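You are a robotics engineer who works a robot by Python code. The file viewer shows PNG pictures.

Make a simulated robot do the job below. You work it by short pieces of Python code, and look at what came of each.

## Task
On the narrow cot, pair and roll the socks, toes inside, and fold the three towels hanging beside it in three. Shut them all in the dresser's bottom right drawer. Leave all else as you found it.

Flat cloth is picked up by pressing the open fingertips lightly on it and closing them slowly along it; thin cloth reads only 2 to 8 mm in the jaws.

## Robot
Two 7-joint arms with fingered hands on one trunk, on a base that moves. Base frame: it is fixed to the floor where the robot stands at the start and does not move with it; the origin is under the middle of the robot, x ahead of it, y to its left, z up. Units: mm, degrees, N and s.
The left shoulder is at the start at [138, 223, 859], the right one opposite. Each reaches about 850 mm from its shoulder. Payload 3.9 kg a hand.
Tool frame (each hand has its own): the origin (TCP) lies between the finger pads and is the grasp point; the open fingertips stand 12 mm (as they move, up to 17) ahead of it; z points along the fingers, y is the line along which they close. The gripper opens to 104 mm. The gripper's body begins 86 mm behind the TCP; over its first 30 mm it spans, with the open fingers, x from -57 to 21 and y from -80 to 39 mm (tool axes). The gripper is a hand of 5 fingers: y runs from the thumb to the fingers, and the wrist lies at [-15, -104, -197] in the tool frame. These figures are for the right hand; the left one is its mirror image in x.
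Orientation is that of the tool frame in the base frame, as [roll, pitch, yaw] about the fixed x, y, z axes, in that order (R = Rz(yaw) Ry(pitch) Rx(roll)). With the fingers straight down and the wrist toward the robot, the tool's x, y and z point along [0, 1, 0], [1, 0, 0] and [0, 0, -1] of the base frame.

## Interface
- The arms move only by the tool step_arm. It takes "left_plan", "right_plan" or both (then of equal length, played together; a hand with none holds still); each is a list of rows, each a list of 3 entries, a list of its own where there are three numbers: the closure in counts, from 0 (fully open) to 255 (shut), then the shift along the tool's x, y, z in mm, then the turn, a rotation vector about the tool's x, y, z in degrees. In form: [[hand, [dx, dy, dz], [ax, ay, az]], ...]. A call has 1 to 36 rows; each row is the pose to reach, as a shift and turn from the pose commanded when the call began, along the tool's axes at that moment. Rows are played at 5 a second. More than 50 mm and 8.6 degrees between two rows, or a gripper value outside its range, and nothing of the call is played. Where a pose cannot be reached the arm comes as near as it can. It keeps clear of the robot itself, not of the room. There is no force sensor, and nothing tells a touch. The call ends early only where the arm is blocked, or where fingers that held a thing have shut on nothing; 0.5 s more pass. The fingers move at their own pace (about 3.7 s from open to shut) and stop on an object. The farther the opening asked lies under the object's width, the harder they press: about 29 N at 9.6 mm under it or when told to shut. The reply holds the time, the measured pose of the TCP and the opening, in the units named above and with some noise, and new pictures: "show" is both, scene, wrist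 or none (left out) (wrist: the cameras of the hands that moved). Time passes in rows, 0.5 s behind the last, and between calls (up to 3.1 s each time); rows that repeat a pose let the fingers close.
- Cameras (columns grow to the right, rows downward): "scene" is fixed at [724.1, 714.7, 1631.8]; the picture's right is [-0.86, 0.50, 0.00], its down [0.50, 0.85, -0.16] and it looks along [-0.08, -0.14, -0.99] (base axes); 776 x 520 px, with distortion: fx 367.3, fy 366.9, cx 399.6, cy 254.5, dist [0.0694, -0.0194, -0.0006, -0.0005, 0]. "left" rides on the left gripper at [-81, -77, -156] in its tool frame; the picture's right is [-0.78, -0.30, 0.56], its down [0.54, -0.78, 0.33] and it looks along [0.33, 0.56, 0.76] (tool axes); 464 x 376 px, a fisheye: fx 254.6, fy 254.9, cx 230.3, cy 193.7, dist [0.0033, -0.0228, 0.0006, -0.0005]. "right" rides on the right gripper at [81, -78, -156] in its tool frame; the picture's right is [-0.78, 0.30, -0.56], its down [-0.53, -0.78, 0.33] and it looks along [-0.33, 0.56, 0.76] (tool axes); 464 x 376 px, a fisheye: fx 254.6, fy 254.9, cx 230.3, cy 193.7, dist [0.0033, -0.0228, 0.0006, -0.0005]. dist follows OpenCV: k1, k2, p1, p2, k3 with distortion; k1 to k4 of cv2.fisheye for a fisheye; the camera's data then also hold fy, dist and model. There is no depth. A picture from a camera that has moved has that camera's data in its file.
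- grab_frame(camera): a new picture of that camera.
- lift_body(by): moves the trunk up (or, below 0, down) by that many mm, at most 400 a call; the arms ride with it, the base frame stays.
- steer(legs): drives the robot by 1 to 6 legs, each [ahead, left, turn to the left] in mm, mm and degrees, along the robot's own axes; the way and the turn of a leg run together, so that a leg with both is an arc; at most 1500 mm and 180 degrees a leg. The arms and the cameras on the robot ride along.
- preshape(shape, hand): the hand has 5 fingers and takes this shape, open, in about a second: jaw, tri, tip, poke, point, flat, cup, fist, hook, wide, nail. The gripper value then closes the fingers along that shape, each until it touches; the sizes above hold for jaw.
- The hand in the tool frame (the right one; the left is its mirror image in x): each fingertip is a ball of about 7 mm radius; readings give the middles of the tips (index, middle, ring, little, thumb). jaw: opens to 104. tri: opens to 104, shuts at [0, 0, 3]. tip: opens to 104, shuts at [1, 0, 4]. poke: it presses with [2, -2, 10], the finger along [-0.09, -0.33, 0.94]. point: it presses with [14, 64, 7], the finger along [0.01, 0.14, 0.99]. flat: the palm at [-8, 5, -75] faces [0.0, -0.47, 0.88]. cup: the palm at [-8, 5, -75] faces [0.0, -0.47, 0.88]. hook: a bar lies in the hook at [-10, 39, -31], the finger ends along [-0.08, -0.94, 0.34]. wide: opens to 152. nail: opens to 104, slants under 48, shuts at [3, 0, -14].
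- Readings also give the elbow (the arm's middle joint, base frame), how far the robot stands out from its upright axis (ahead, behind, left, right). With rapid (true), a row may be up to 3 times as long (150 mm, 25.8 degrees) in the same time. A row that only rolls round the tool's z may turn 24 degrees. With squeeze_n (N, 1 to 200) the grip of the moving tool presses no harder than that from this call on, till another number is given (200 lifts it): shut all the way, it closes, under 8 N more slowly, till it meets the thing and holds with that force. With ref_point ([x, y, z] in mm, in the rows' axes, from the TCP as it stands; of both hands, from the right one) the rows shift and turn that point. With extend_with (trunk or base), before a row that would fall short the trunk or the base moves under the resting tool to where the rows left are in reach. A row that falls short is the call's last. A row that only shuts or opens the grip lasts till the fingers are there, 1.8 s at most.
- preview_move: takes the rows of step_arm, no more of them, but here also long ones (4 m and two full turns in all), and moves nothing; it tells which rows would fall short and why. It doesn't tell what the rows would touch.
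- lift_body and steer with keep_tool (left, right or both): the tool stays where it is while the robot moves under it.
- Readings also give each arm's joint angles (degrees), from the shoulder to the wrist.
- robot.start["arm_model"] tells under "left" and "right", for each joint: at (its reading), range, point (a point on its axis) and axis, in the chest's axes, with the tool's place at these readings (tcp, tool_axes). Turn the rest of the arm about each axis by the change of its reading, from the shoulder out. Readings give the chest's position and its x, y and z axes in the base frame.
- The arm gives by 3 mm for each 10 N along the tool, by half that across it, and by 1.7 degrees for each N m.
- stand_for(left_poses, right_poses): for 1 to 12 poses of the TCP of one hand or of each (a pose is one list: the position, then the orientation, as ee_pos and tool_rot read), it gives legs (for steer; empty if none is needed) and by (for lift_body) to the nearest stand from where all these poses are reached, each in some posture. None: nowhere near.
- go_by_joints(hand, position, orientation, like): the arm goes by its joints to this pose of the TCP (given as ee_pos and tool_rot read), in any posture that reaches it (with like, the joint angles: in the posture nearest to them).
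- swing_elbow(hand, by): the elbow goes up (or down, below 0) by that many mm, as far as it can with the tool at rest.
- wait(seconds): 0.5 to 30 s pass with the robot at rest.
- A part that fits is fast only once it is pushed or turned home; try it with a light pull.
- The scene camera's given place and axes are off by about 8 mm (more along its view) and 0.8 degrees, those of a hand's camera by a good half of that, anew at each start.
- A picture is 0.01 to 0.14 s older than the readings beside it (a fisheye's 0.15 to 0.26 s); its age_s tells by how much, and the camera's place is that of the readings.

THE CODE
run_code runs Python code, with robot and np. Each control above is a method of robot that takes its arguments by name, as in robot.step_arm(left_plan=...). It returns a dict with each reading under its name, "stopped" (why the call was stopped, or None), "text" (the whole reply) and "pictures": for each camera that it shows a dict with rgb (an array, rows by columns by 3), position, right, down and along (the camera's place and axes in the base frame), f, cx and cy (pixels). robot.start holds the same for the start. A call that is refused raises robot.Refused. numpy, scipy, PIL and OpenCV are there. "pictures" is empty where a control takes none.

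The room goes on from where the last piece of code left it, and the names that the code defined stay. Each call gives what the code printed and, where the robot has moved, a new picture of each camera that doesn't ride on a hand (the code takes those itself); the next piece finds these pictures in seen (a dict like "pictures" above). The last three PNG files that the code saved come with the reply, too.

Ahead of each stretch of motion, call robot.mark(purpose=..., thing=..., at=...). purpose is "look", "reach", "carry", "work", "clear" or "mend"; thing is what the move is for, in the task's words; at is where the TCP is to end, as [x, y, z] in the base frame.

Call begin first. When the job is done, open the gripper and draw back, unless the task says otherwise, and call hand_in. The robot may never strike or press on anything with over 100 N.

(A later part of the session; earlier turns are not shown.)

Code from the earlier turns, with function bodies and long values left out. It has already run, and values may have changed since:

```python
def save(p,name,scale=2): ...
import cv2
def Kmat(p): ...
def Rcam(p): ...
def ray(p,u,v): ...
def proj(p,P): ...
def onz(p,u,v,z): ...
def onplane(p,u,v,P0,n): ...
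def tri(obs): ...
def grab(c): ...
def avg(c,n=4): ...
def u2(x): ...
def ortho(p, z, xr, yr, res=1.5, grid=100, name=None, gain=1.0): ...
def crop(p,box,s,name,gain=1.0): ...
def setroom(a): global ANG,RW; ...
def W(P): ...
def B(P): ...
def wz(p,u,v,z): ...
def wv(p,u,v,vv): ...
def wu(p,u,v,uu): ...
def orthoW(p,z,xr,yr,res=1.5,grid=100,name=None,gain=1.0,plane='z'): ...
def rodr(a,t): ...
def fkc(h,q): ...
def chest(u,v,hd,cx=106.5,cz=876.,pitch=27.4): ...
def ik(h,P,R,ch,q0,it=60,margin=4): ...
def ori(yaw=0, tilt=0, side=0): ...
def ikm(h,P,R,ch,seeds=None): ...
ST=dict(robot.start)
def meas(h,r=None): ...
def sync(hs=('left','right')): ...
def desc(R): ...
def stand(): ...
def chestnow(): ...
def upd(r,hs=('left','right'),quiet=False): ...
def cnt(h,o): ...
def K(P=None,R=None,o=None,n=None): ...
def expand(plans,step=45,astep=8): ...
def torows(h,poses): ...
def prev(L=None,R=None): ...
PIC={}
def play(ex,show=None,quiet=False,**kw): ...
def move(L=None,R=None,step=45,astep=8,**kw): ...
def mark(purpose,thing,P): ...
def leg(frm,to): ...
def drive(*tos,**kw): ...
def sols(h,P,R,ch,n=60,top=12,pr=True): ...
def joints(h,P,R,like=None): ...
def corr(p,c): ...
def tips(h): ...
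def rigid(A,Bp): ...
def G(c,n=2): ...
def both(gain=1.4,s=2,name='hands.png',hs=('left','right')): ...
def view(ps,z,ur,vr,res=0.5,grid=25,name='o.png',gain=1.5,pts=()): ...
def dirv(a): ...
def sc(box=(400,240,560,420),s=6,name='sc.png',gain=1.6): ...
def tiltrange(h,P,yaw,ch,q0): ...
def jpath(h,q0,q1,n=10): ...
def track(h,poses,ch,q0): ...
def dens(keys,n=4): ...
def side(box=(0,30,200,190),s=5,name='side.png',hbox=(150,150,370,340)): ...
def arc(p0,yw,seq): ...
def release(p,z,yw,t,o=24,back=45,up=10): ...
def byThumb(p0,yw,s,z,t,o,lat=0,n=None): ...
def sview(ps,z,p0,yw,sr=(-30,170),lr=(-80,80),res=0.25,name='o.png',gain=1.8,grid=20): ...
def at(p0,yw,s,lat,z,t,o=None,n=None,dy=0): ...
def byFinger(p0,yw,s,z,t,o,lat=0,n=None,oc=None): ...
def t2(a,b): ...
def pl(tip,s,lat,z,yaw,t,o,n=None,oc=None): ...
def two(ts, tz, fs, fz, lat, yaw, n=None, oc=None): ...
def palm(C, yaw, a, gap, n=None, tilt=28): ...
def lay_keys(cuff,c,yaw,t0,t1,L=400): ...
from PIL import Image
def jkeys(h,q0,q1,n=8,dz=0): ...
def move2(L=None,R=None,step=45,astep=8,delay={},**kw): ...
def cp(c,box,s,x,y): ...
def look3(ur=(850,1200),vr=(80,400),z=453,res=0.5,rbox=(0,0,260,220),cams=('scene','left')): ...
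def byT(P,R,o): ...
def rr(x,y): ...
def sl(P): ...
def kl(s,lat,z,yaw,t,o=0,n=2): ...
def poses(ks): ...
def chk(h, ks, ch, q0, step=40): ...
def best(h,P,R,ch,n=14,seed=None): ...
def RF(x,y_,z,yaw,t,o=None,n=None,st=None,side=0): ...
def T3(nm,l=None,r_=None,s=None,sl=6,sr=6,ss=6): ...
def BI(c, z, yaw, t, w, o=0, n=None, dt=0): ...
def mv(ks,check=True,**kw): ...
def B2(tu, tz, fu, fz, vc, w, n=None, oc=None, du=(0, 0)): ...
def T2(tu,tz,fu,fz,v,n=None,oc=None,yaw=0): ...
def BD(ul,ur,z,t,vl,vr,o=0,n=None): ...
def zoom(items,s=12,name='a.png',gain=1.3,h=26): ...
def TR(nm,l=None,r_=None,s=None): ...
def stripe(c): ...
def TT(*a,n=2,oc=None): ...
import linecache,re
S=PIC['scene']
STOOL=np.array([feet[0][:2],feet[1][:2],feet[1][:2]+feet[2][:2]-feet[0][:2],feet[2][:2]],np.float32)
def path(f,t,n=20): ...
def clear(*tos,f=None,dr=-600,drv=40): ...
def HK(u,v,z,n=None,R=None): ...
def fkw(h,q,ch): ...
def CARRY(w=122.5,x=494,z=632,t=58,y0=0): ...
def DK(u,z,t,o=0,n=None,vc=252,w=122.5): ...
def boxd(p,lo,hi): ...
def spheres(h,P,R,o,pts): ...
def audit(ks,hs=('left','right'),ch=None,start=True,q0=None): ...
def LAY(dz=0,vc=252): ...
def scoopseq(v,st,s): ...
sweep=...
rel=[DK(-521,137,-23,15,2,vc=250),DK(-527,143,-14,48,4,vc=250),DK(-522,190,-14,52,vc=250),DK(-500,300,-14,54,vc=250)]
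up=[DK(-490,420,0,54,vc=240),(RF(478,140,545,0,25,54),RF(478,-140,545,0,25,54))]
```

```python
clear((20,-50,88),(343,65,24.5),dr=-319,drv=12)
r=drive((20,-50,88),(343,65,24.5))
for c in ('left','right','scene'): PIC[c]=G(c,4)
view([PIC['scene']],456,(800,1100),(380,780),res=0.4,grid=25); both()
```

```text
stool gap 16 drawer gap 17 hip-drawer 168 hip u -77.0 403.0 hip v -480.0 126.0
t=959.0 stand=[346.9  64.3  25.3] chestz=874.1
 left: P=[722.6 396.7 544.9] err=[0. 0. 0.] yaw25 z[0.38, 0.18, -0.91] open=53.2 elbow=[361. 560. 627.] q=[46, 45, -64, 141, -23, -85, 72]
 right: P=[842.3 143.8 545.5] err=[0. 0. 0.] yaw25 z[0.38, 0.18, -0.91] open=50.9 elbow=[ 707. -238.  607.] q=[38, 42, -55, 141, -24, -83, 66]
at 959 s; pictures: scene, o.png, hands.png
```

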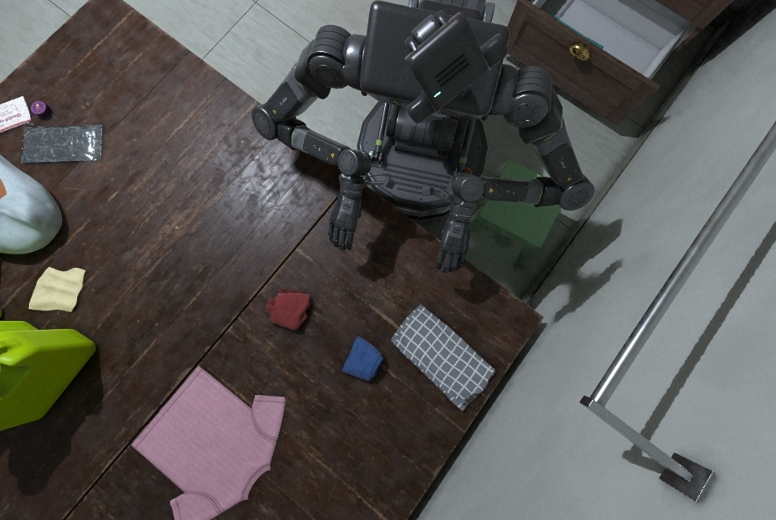

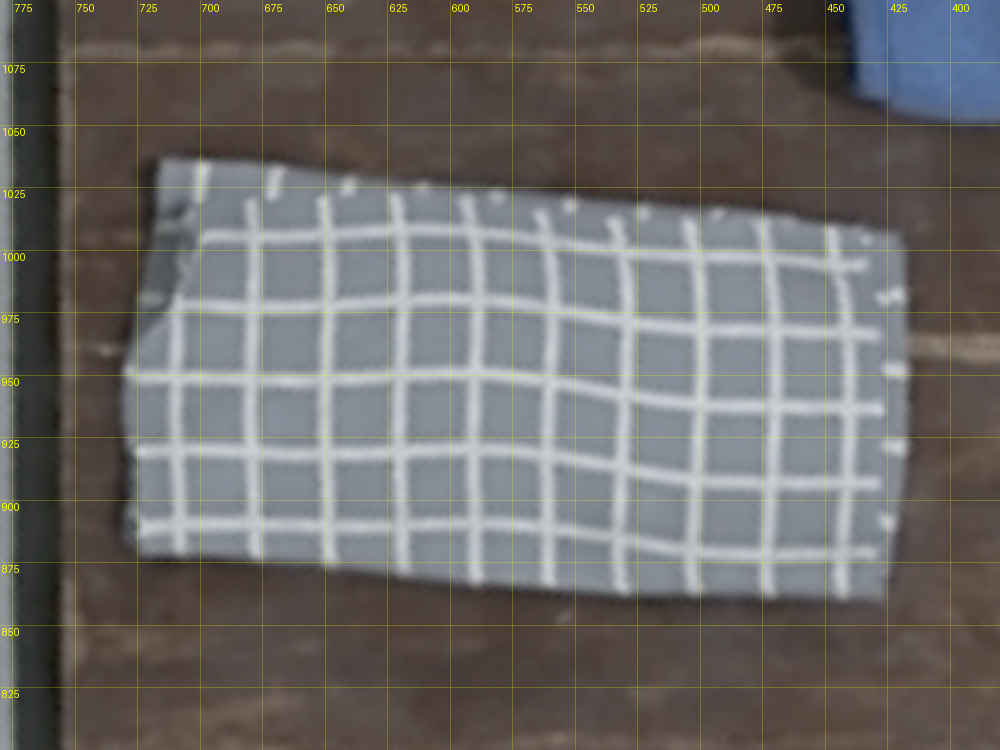

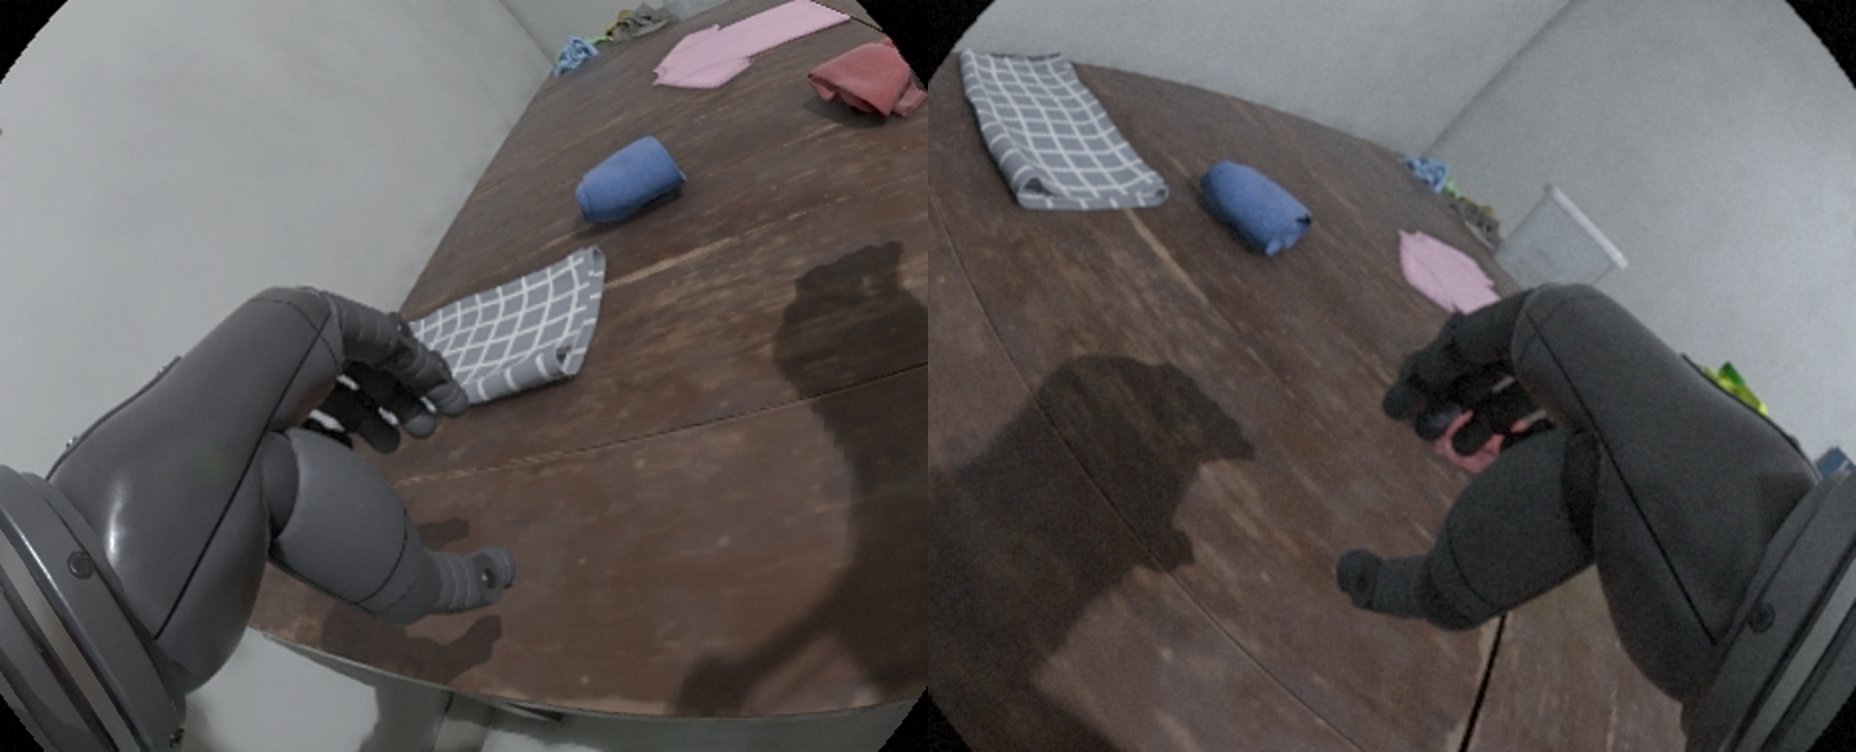

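```python
for c in ('left','right'): PIC[c]=G(c,10)
crop(PIC['right'],(10,20,130,115),11,'a.png',1.5); crop(PIC['left'],(225,115,315,210),11,'b.png',1.5)
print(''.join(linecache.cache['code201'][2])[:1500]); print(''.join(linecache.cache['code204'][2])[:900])
```

```text
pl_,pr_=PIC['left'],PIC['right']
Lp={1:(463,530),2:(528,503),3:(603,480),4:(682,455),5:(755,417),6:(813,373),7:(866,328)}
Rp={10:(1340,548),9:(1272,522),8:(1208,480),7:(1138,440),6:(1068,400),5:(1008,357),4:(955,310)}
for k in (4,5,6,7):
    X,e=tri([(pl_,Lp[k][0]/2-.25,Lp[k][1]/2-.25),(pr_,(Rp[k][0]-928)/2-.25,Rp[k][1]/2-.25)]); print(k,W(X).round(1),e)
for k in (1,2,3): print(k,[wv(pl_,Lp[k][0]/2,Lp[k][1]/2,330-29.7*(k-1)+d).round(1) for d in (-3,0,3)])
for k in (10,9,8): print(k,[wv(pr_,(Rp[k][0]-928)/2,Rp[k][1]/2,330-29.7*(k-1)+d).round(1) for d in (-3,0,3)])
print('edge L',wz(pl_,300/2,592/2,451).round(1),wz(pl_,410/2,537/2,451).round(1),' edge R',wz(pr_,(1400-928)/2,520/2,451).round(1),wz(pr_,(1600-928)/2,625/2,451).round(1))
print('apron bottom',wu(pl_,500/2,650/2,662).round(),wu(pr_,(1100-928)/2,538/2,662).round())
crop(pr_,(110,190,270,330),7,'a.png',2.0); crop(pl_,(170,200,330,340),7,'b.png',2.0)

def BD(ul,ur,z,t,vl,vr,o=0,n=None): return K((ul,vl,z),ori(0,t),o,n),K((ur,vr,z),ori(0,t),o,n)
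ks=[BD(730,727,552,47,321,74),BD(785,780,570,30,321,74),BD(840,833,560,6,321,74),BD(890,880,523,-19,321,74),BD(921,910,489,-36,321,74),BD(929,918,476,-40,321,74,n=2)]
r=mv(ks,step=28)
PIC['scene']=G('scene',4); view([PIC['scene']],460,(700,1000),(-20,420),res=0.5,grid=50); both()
at 959 s; pictures: a.png, b.png
```

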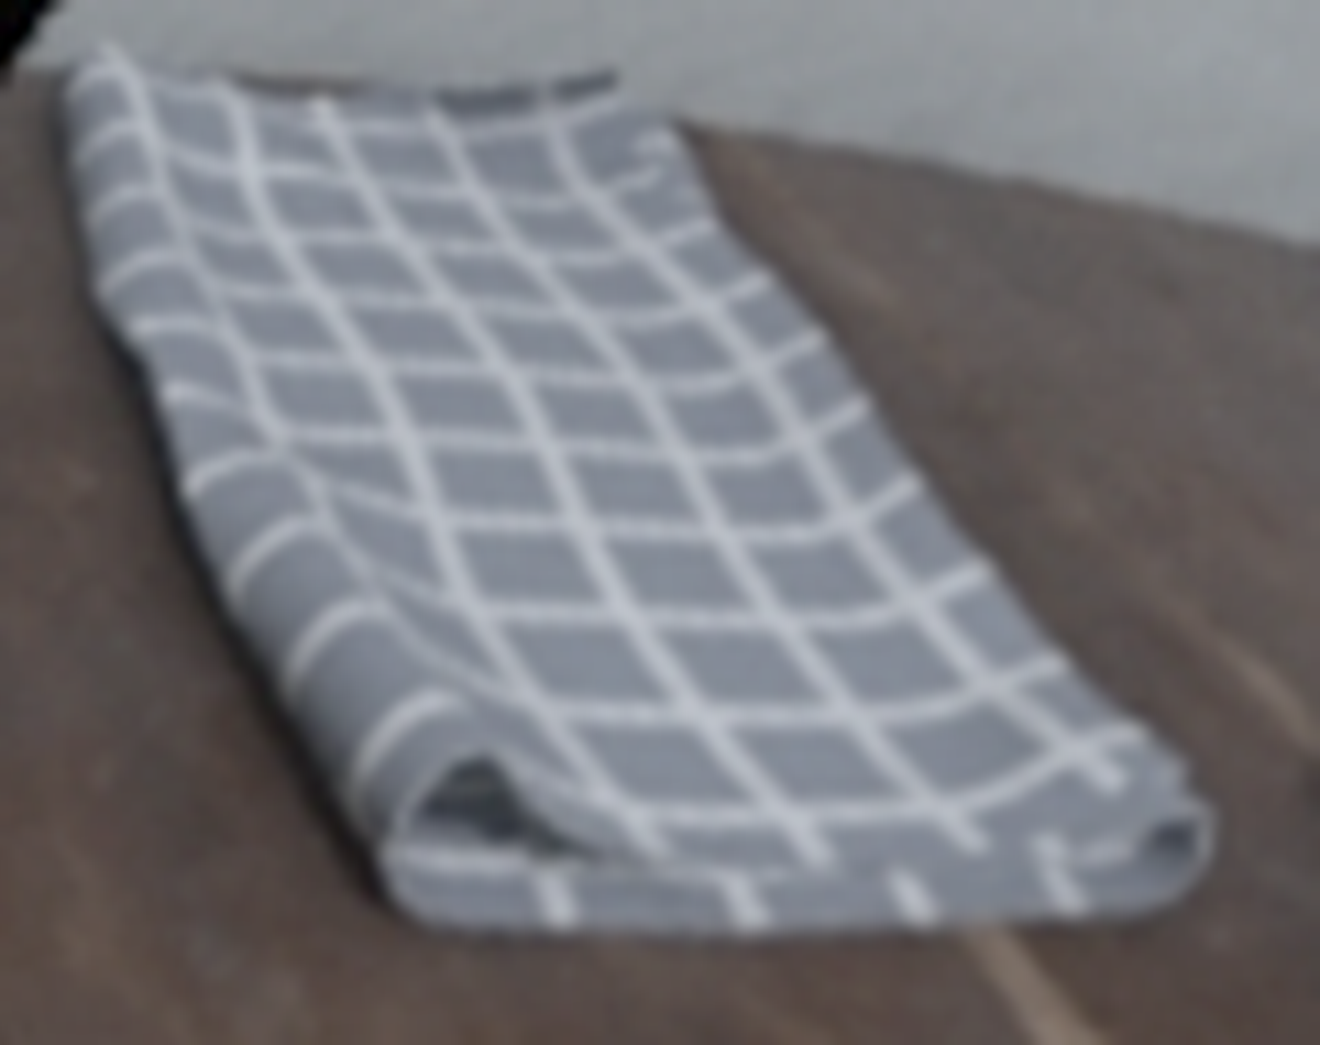

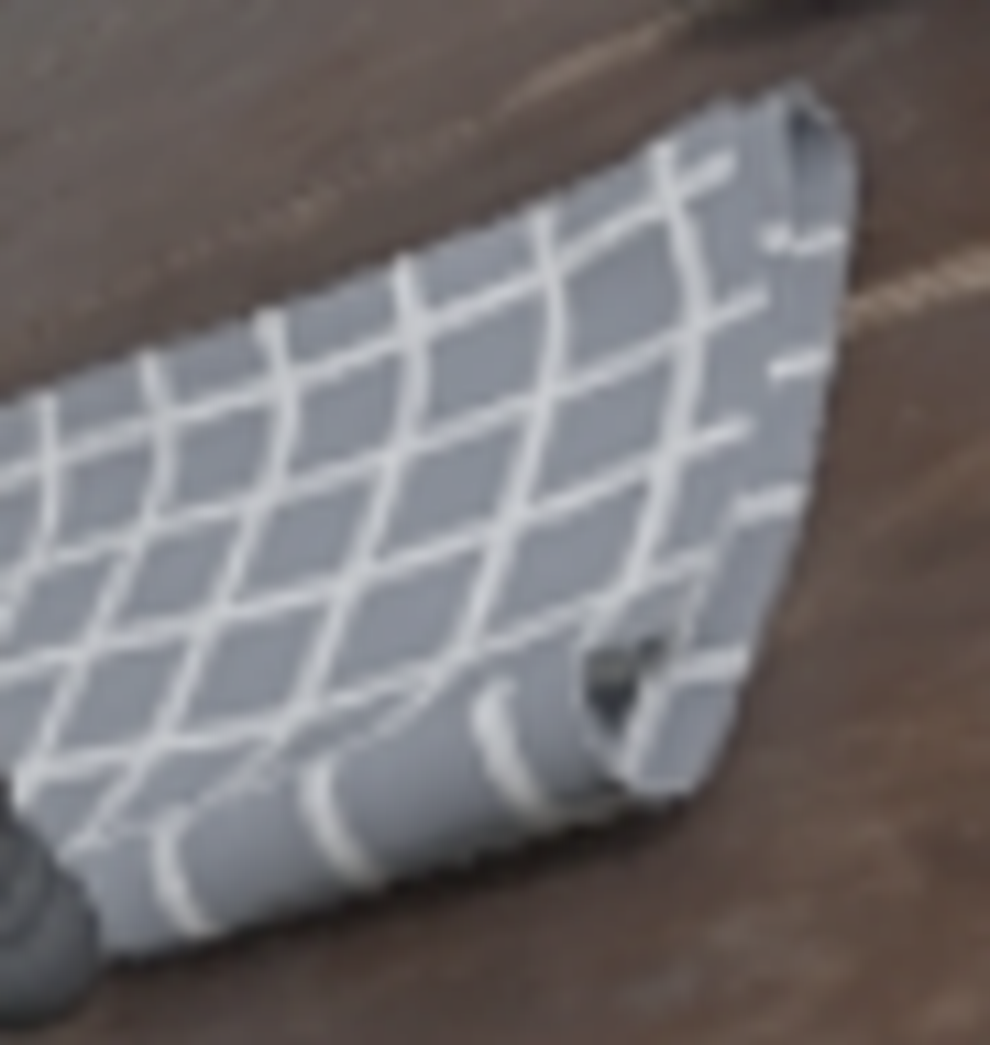

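```python
vc=258; vl,vr=vc+122,vc-122; dv=vc-578
A=[(K((935,645,505),ori(24,8),54),K((925,435,505),ori(30,8),54)),(K((957,670,472),ori(24,1),54),K((945,462,472),ori(30,1),54)),(K((957,670,463.3),ori(24,1),54,2),K((945,462,463.3),ori(30,1),54,2))]
Bk=[(K((830,670+dv*.55,463.3),ori(25.7,1),54),K((825,462+dv*.55,463.3),ori(31.7,1),54)),(K((710,670+dv,463.3),ori(27.4,1),54),K((712.5,462+dv,463.3),ori(33.4,1),54))]
C=[(K((708,670+dv,481),ori(23,14),54,2),K((711,462+dv,481),ori(28,14),54,2)),tuple(T2(660,489,710,531,v,yaw=y_) for v,y_ in ((vl-12,10),(vr+3,14))),tuple(T2(608,482,650,532,v,yaw=y_) for v,y_ in ((vl-2,2),(vr,8))),tuple(T2(602,436,648,486,v,yaw=y_) for v,y_ in ((vl,0),(vr,6)))]
def TY(*a,n=2,oc=None): return T2(*a,vl,n,oc),T2(*a,vr,n,oc,yaw=6)
S_=[TY(618,420,662,482),TY(647,420,684,476),TY(648,441,666,468),TY(651,448,660,460,oc=0),BI((665,vc),485,0,56,123),BI((700,vc),545,0,56,122.5),BI((760,vc),605,10,58,122.5),CARRY(y0=0)]
al=A+Bk+C+S_
r=prev(L=[k[0] for k in al],R=[k[1] for k in al])
if 'every row' in r['text']:
    r=mv(A)
    if r and not r.get('bad'):
        mark('carry','gray towel',Bk[-1][1]['P'])
        r=mv(Bk,step=26)
        PIC['scene']=G('scene',4); view([PIC['scene']],456,(580,900),(40,480),res=0.5,grid=25); both()
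```

```text
every row is in reach
left fingertips at the last pose, as now bent (base frame): [[560.0, 648.0, 659.0], [548.0, 659.0, 659.0], [533.0, 668.0, 661.0], [516.0, 672.0, 669.0], [531.0, 624.0, 601.0]]
right fingertips at the last pose, as now bent (base frame): [[732.0, 490.0, 658.0], [745.0, 478.0, 658.0], [755.0, 464.0, 661.0], [760.0, 447.0, 669.0], [712.0, 458.0, 601.0]]
t=961.9 stand=[346.8  64.4  25.3] chestz=874.4
 left: P=[957.9 671.  463.7] err=[0.9 1.  0.4] yaw24 z[0.02, 0.0, -1.0] open=53.4 elbow=[565. 557. 715.] q=[88, 26, -58, 44, 50, -45, 16]
 right: P=[945.  463.7 464.9] err=[-0.   1.7  1.6] yaw30 z[0.02, 0.01, -1.0] open=52.5 elbow=[788. 100. 688.] q=[84, -8, -69, 52, 17, -64, 58]
t=965.9 stand=[346.8  64.4  25.3] chestz=873.9
 left: P=[709.6 350.  464. ] err=[-0.4  0.   0.7] yaw28 z[0.01, 0.01, -1.0] open=53.6 elbow=[420. 547. 617.] q=[55, 37, -71, 131, 1, -94, 76]
 right: P=[713.  142.8 464.8] err=[0.5 0.8 1.5] yaw33 z[0.01, 0.01, -1.0] open=53.0 elbow=[ 764. -200.  623.] q=[55, 40, -86, 141, -8, -95, 80]
at 966 s; pictures: scene, o.png, hands.png
```

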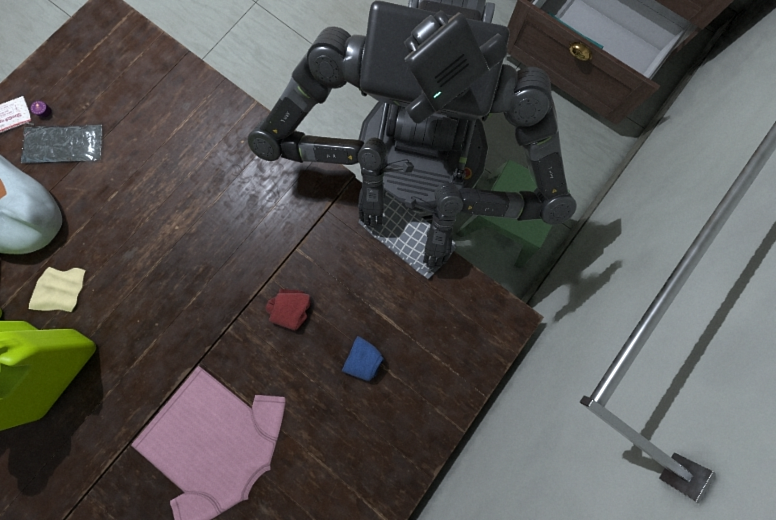

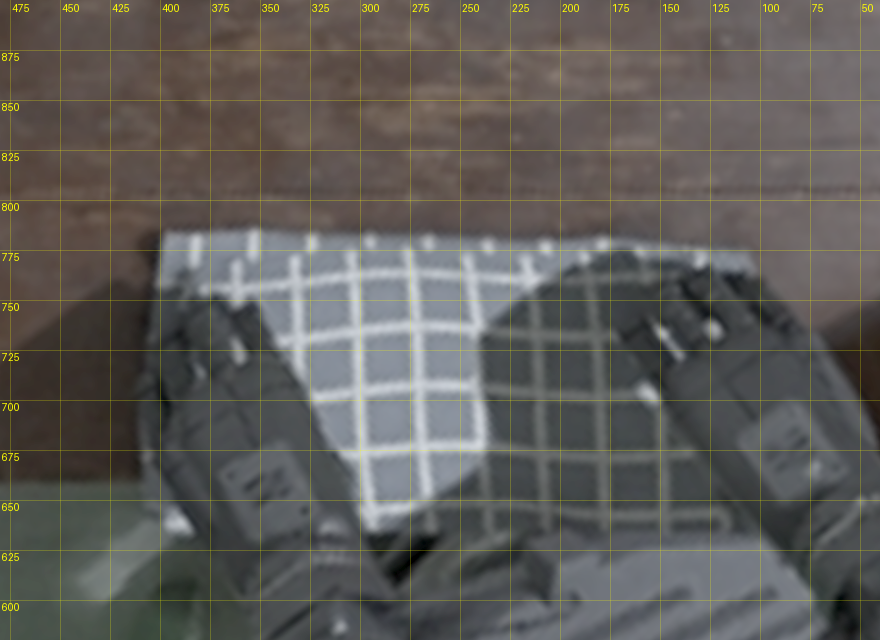

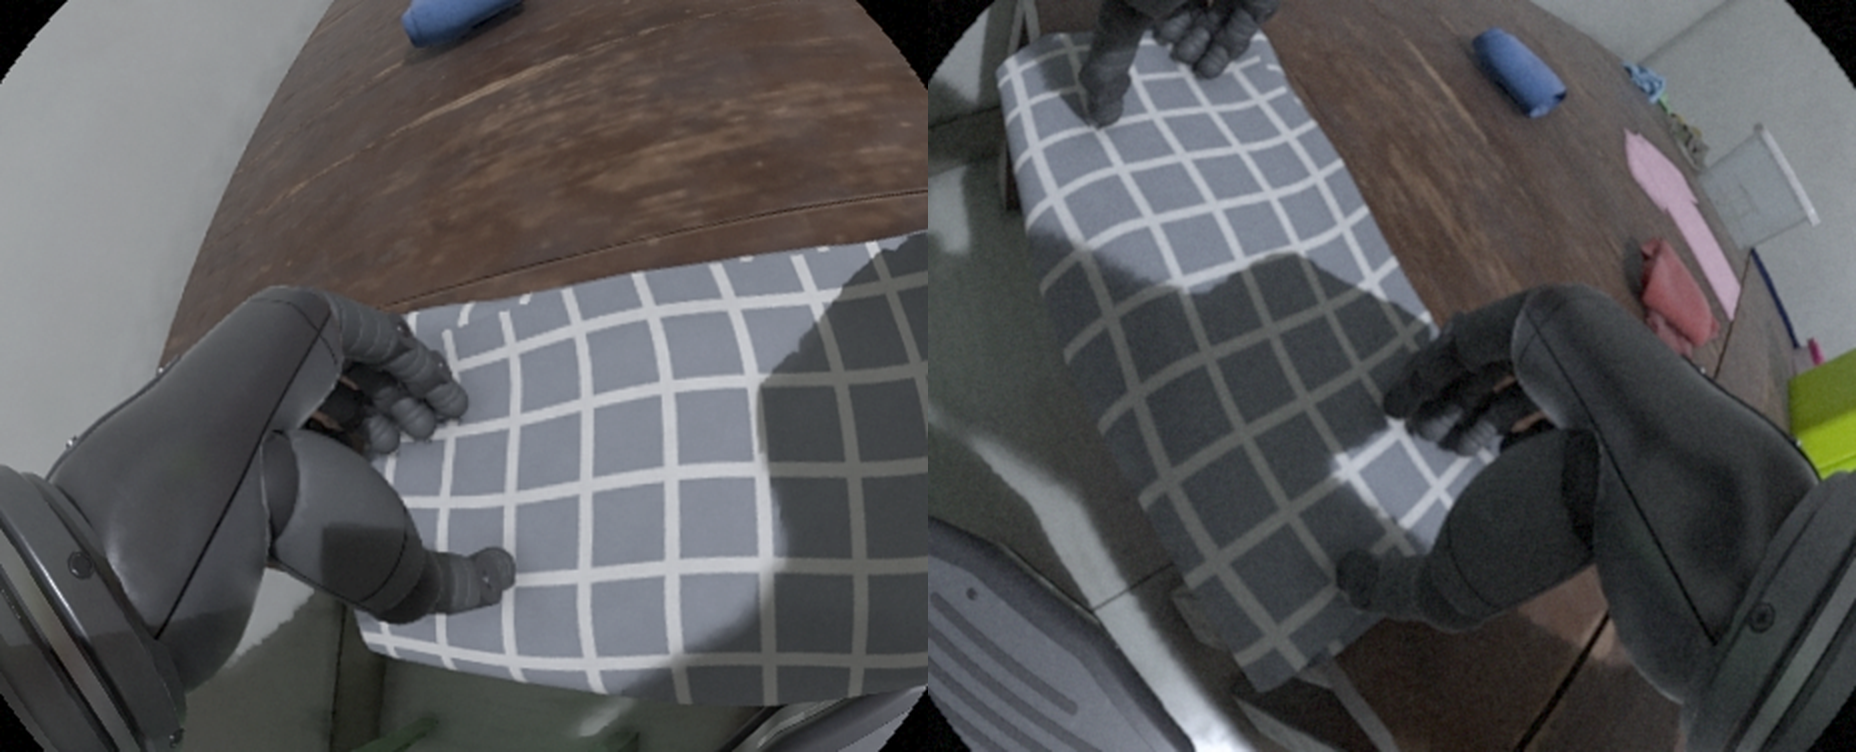

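```python
mark('reach','gray towel',(653,vr,456))
r=mv(C,step=35)
for c in ('left','right','scene'): PIC[c]=G(c,4)
view([PIC['scene']],456,(580,900),(40,480),res=0.5,grid=25); both()
```

```text
t=969.1 stand=[346.8  64.4  25.3] chestz=874.1
 left: P=[622.3 380.8 463. ] err=[-0.1  0.8 -0.3] yaw-0 z[0.74, 0.0, -0.67] open=53.1 elbow=[279. 599. 703.] q=[38, 65, -91, 121, -93, -62, 126]
 right: P=[621.7 134.8 463.4] err=[-0.7 -0.9  0.1] yaw6 z[0.74, 0.08, -0.67] open=52.8 elbow=[ 505. -188.  554.] q=[8, 16, -82, 106, -102, -102, 94]
at 969 s; pictures: scene, o.png, hands.png
```

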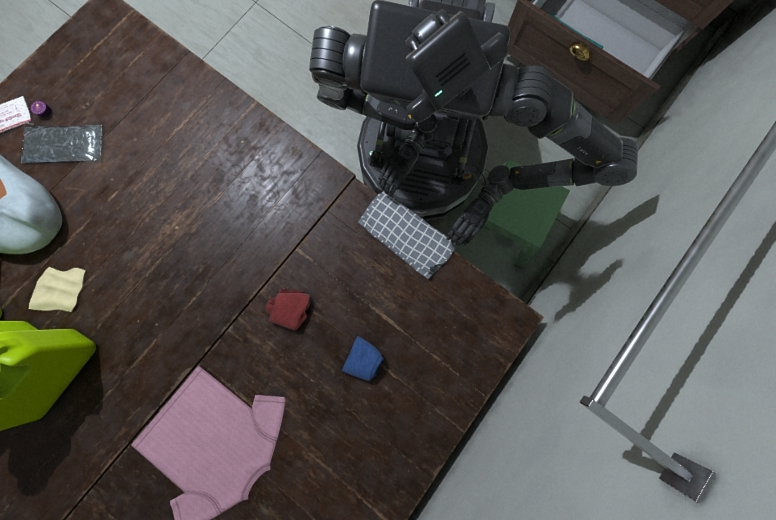

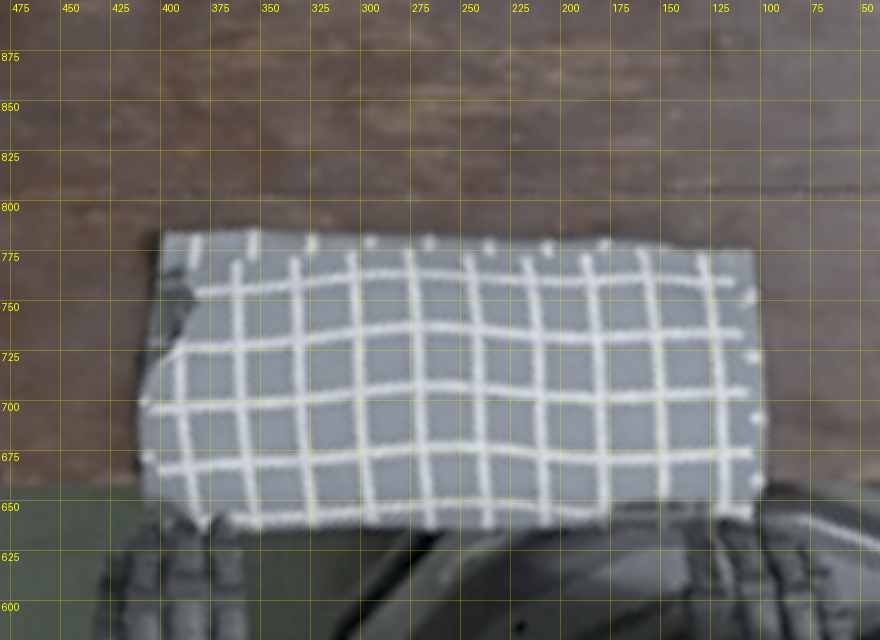

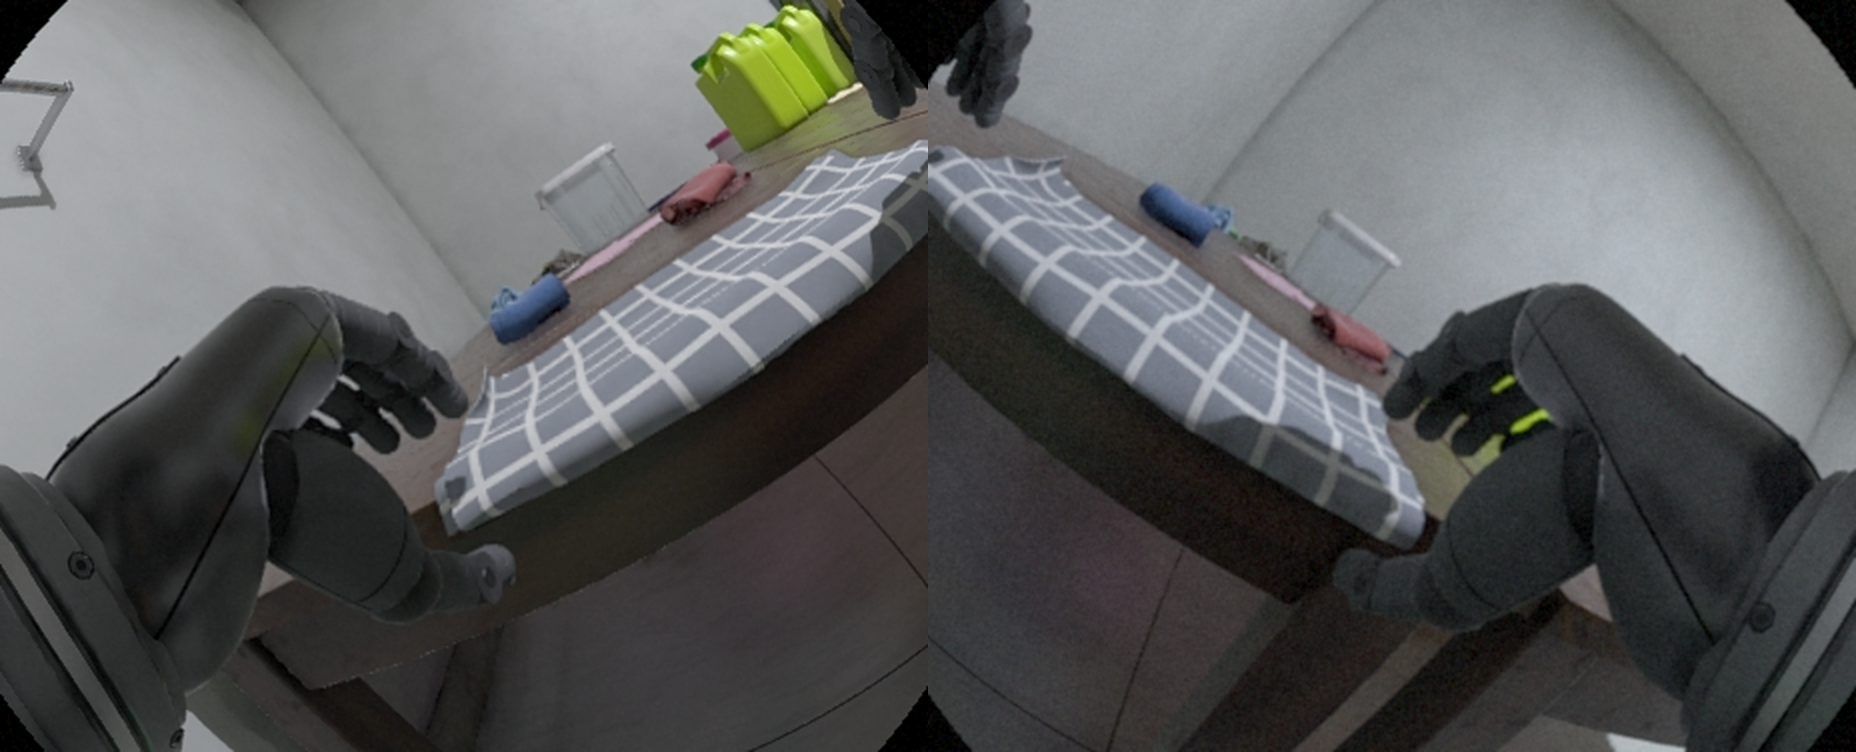

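```python
vl,vr=377,131; vc=254
r=mv([TY(619,421,664,486),TY(647,420,684,480),TY(648,431,675,476,n=1),TY(648,441,666,469),TY(650,445,662,462,oc=0),TY(651,448,660,460,n=3,oc=0),(K(n=2),K(n=2))],check=False,squeeze_n=25)
both(name='a.png')
if not r.get('bad'):
    mark('carry','gray towel',(-519,372,146))
    r=mv([BI((665,vc),485,1,56,123),BI((700,vc),545,3,56,122.5),BI((765,vc+5),605,13,58,122.5),CARRY(y0=0)],step=30)
    both(); sc((340,170,520,350),5)
```

```text
t=972.2 stand=[346.8  64.4  25.3] chestz=874.6
 left: P=[653.1 376.9 457.9] err=[ 0.5 -0.1  2. ] yaw-0 z[0.84, -0.0, -0.54] open=0.0 elbow=[296. 584. 670.] q=[39, 58, -90, 112, -101, -66, 132]
 right: P=[651.  129.5 457.7] err=[-1.6 -1.2  1.8] yaw6 z[0.84, 0.09, -0.54] open=0.0 elbow=[ 507. -192.  556.] q=[7, 17, -75, 100, -108, -98, 101]
t=975.1 stand=[346.8  64.4  25.3] chestz=874.1
 left: P=[741.2 386.5 631.7] err=[ 0.3  0.2 -0.3] yaw25 z[0.77, 0.36, -0.53] open=0.0 elbow=[365. 556. 622.] q=[47, 44, -76, 139, -65, -83, 82]
 right: P=[845.5 163.9 631.2] err=[-0.2 -1.  -0.8] yaw25 z[0.77, 0.36, -0.53] open=0.0 elbow=[ 661. -241.  588.] q=[28, 38, -57, 139, -69, -68, 76]
at 977 s; pictures: scene, a.png, hands.png, sc.png
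```

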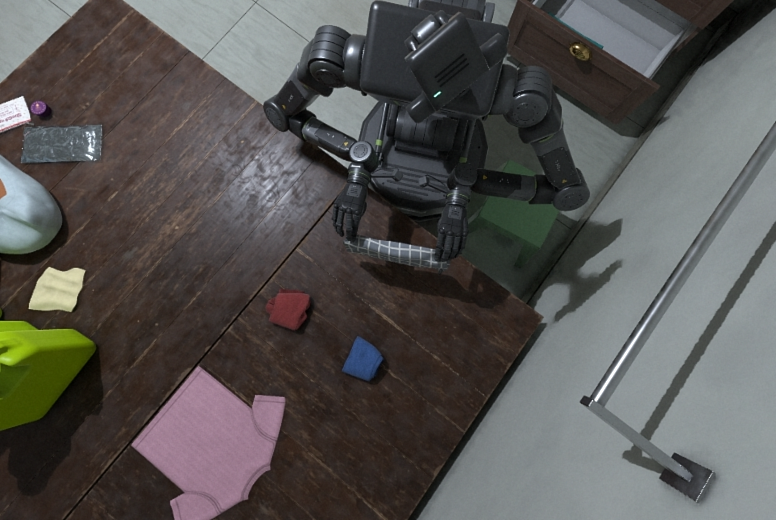

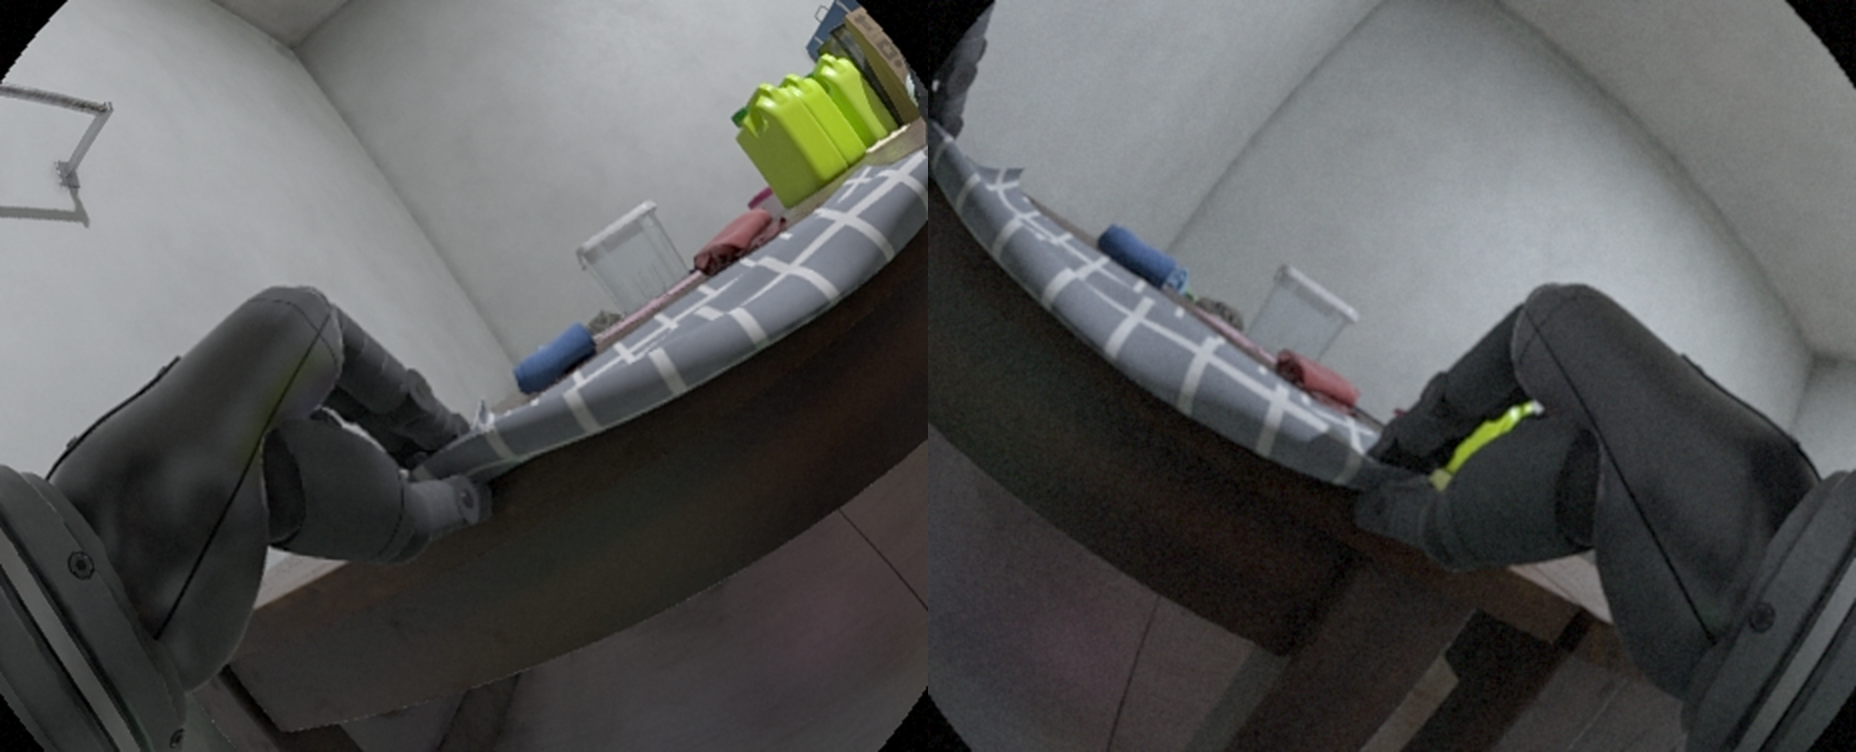

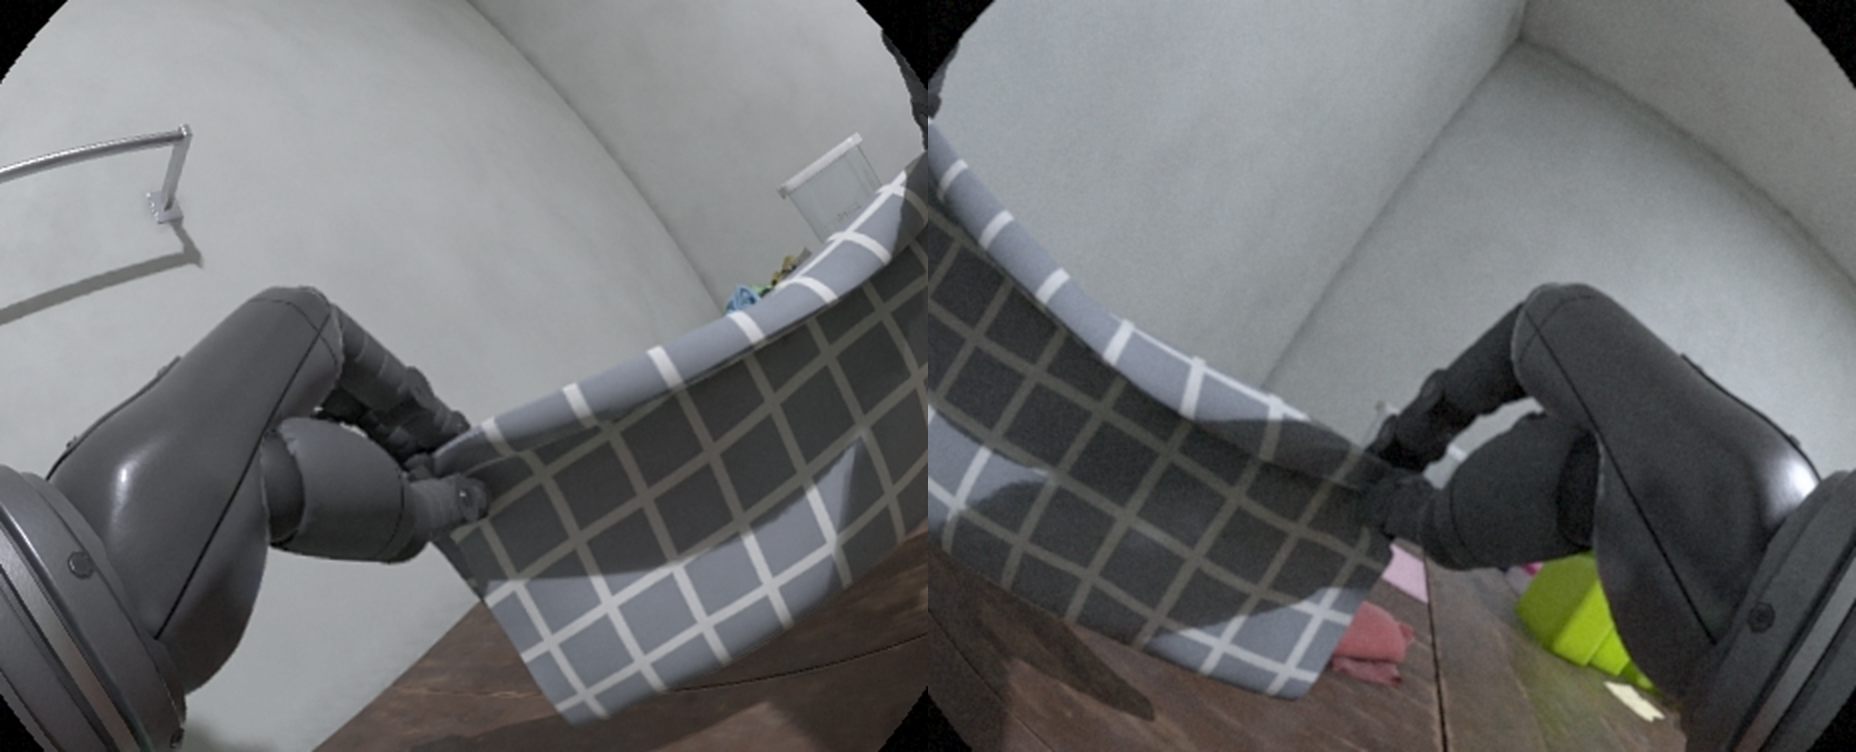

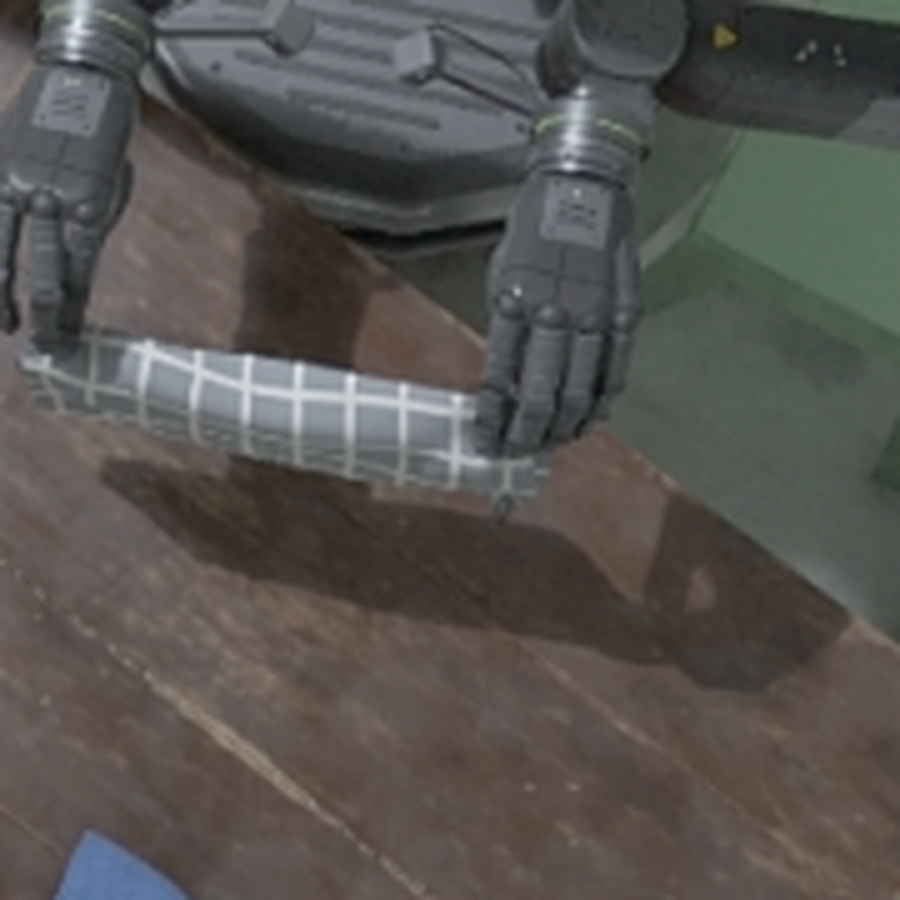

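```python
DS=(-25,163,175); WP=(12,-58,86)
clear(WP,DS,dr=-319,drv=12)
r=drive(WP,DS)
down=[DK(-515,520,32,vc=226),DK(-470,425,3,vc=249),DK(-425,335,-22,vc=249),DK(-406,276,-31,vc=249)]
sweep=[DK(u,z,t,vc=249,w=123.5) for u,z,t in ((-409,258,-31),(-440,233,-31),(-480,197,-30),(-508,164,-30),(-521,146,-30))]
rel=[DK(-522,147,-23,15,2,vc=249),DK(-527,153,-14,48,4,vc=249),DK(-522,200,-14,52,vc=249),DK(-500,300,-14,54,vc=249)]
audit(down+sweep+rel); al=down+sweep+rel
r=prev(L=[k[0] for k in al],R=[k[1] for k in al])
if 'every row' in r['text']:
    r=mv(down,step=32)
    for c in ('left','right','scene'): PIC[c]=G(c,4)
    both(gain=1.7)
```

```text
stool gap 16 drawer gap 29 hip-drawer 177 hip u -80.0 411.0 hip v -487.0 126.0
STOPPED: stopped in leg 2: the robot was blocked; the commanded pose is now the measured one
STOPPED: stopped in leg 2: the robot was blocked; the commanded pose is now the measured one
t=989.8 stand=[  11.3  134.1 -201.2] chestz=874.0
 left: P=[-493.8  202.9  631.3] err=[0. 0. 0.] yaw158 z[-0.79, 0.31, -0.53] open=0.0 elbow=[-360. -187.  622.] q=[47, 44, -76, 139, -66, -83, 82]
 right: P=[-403.1  430.9  631.1] err=[0. 0. 0.] yaw159 z[-0.79, 0.31, -0.53] open=0.0 elbow=[ 20. 576. 589.] q=[28, 38, -57, 139, -68, -68, 76]
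left ik err 0.2 margin 5 {'front': (44, 3), 'lside': (12, 8), 'rside': (379, 9), 'dresser': (37, 8), 'ldrawer': (63, 8), 'handle': (127, 0), 'floor': (27, 9), 'inner': (55, 4)}
right ik err 73.1 margin 3 {'front': (44, 3), 'lside': (217, 9), 'rside': (174, 8), 'dresser': (37, 8), 'ldrawer': (273, 8), 'handle': (61, 0), 'floor': (27, 9), 'inner': (55, 4)}
right hand would fall short: row 8, 9, 10, 11, 12, 13, 14, 15 (row 8: the arm is stretched; short by 37.0 mm and 0.0 degrees; another posture of the arm reaches the last pose; with extend_with the robot looks for a place from which the rows are in reach)
left fingertips at the last pose, as now bent (base frame): [[-518.0, -67.0, 294.0], [-511.0, -85.0, 294.0], [-500.0, -97.0, 300.0], [-499.0, -113.0, 312.0], [-503.0, -69.0, 298.0]]
right fingertips at the last pose, as now bent (base frame): [[-605.0, 149.0, 294.0], [-609.0, 161.0, 294.0], [-614.0, 183.0, 300.0], [-623.0, 194.0, 312.0], [-593.0, 158.0, 298.0]]
at 991 s; pictures: scene
```

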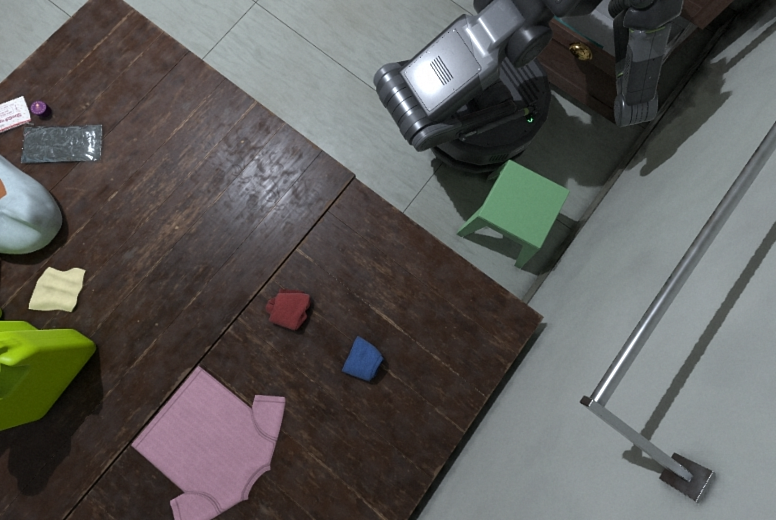

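```python
PIC['scene']=G('scene',8)
a=[np.array(Image.fromarray((255*(p['rgb'][120:290,430:600]/255.)**(1/1.7)).astype(np.uint8)).resize((850,850),Image.LANCZOS)) for p in (S,PIC['scene'])]
Image.fromarray(np.hstack(a)).save('a.png')
view([PIC['scene']],0,(-100,550),(50,750),res=0.7,grid=50,gain=1.8)
both(gain=1.7); print(ST['stands out'])
```

```text
[510.0, 460.0, 510.0, 490.0]
at 991 s; pictures: a.png, o.png, hands.png
```

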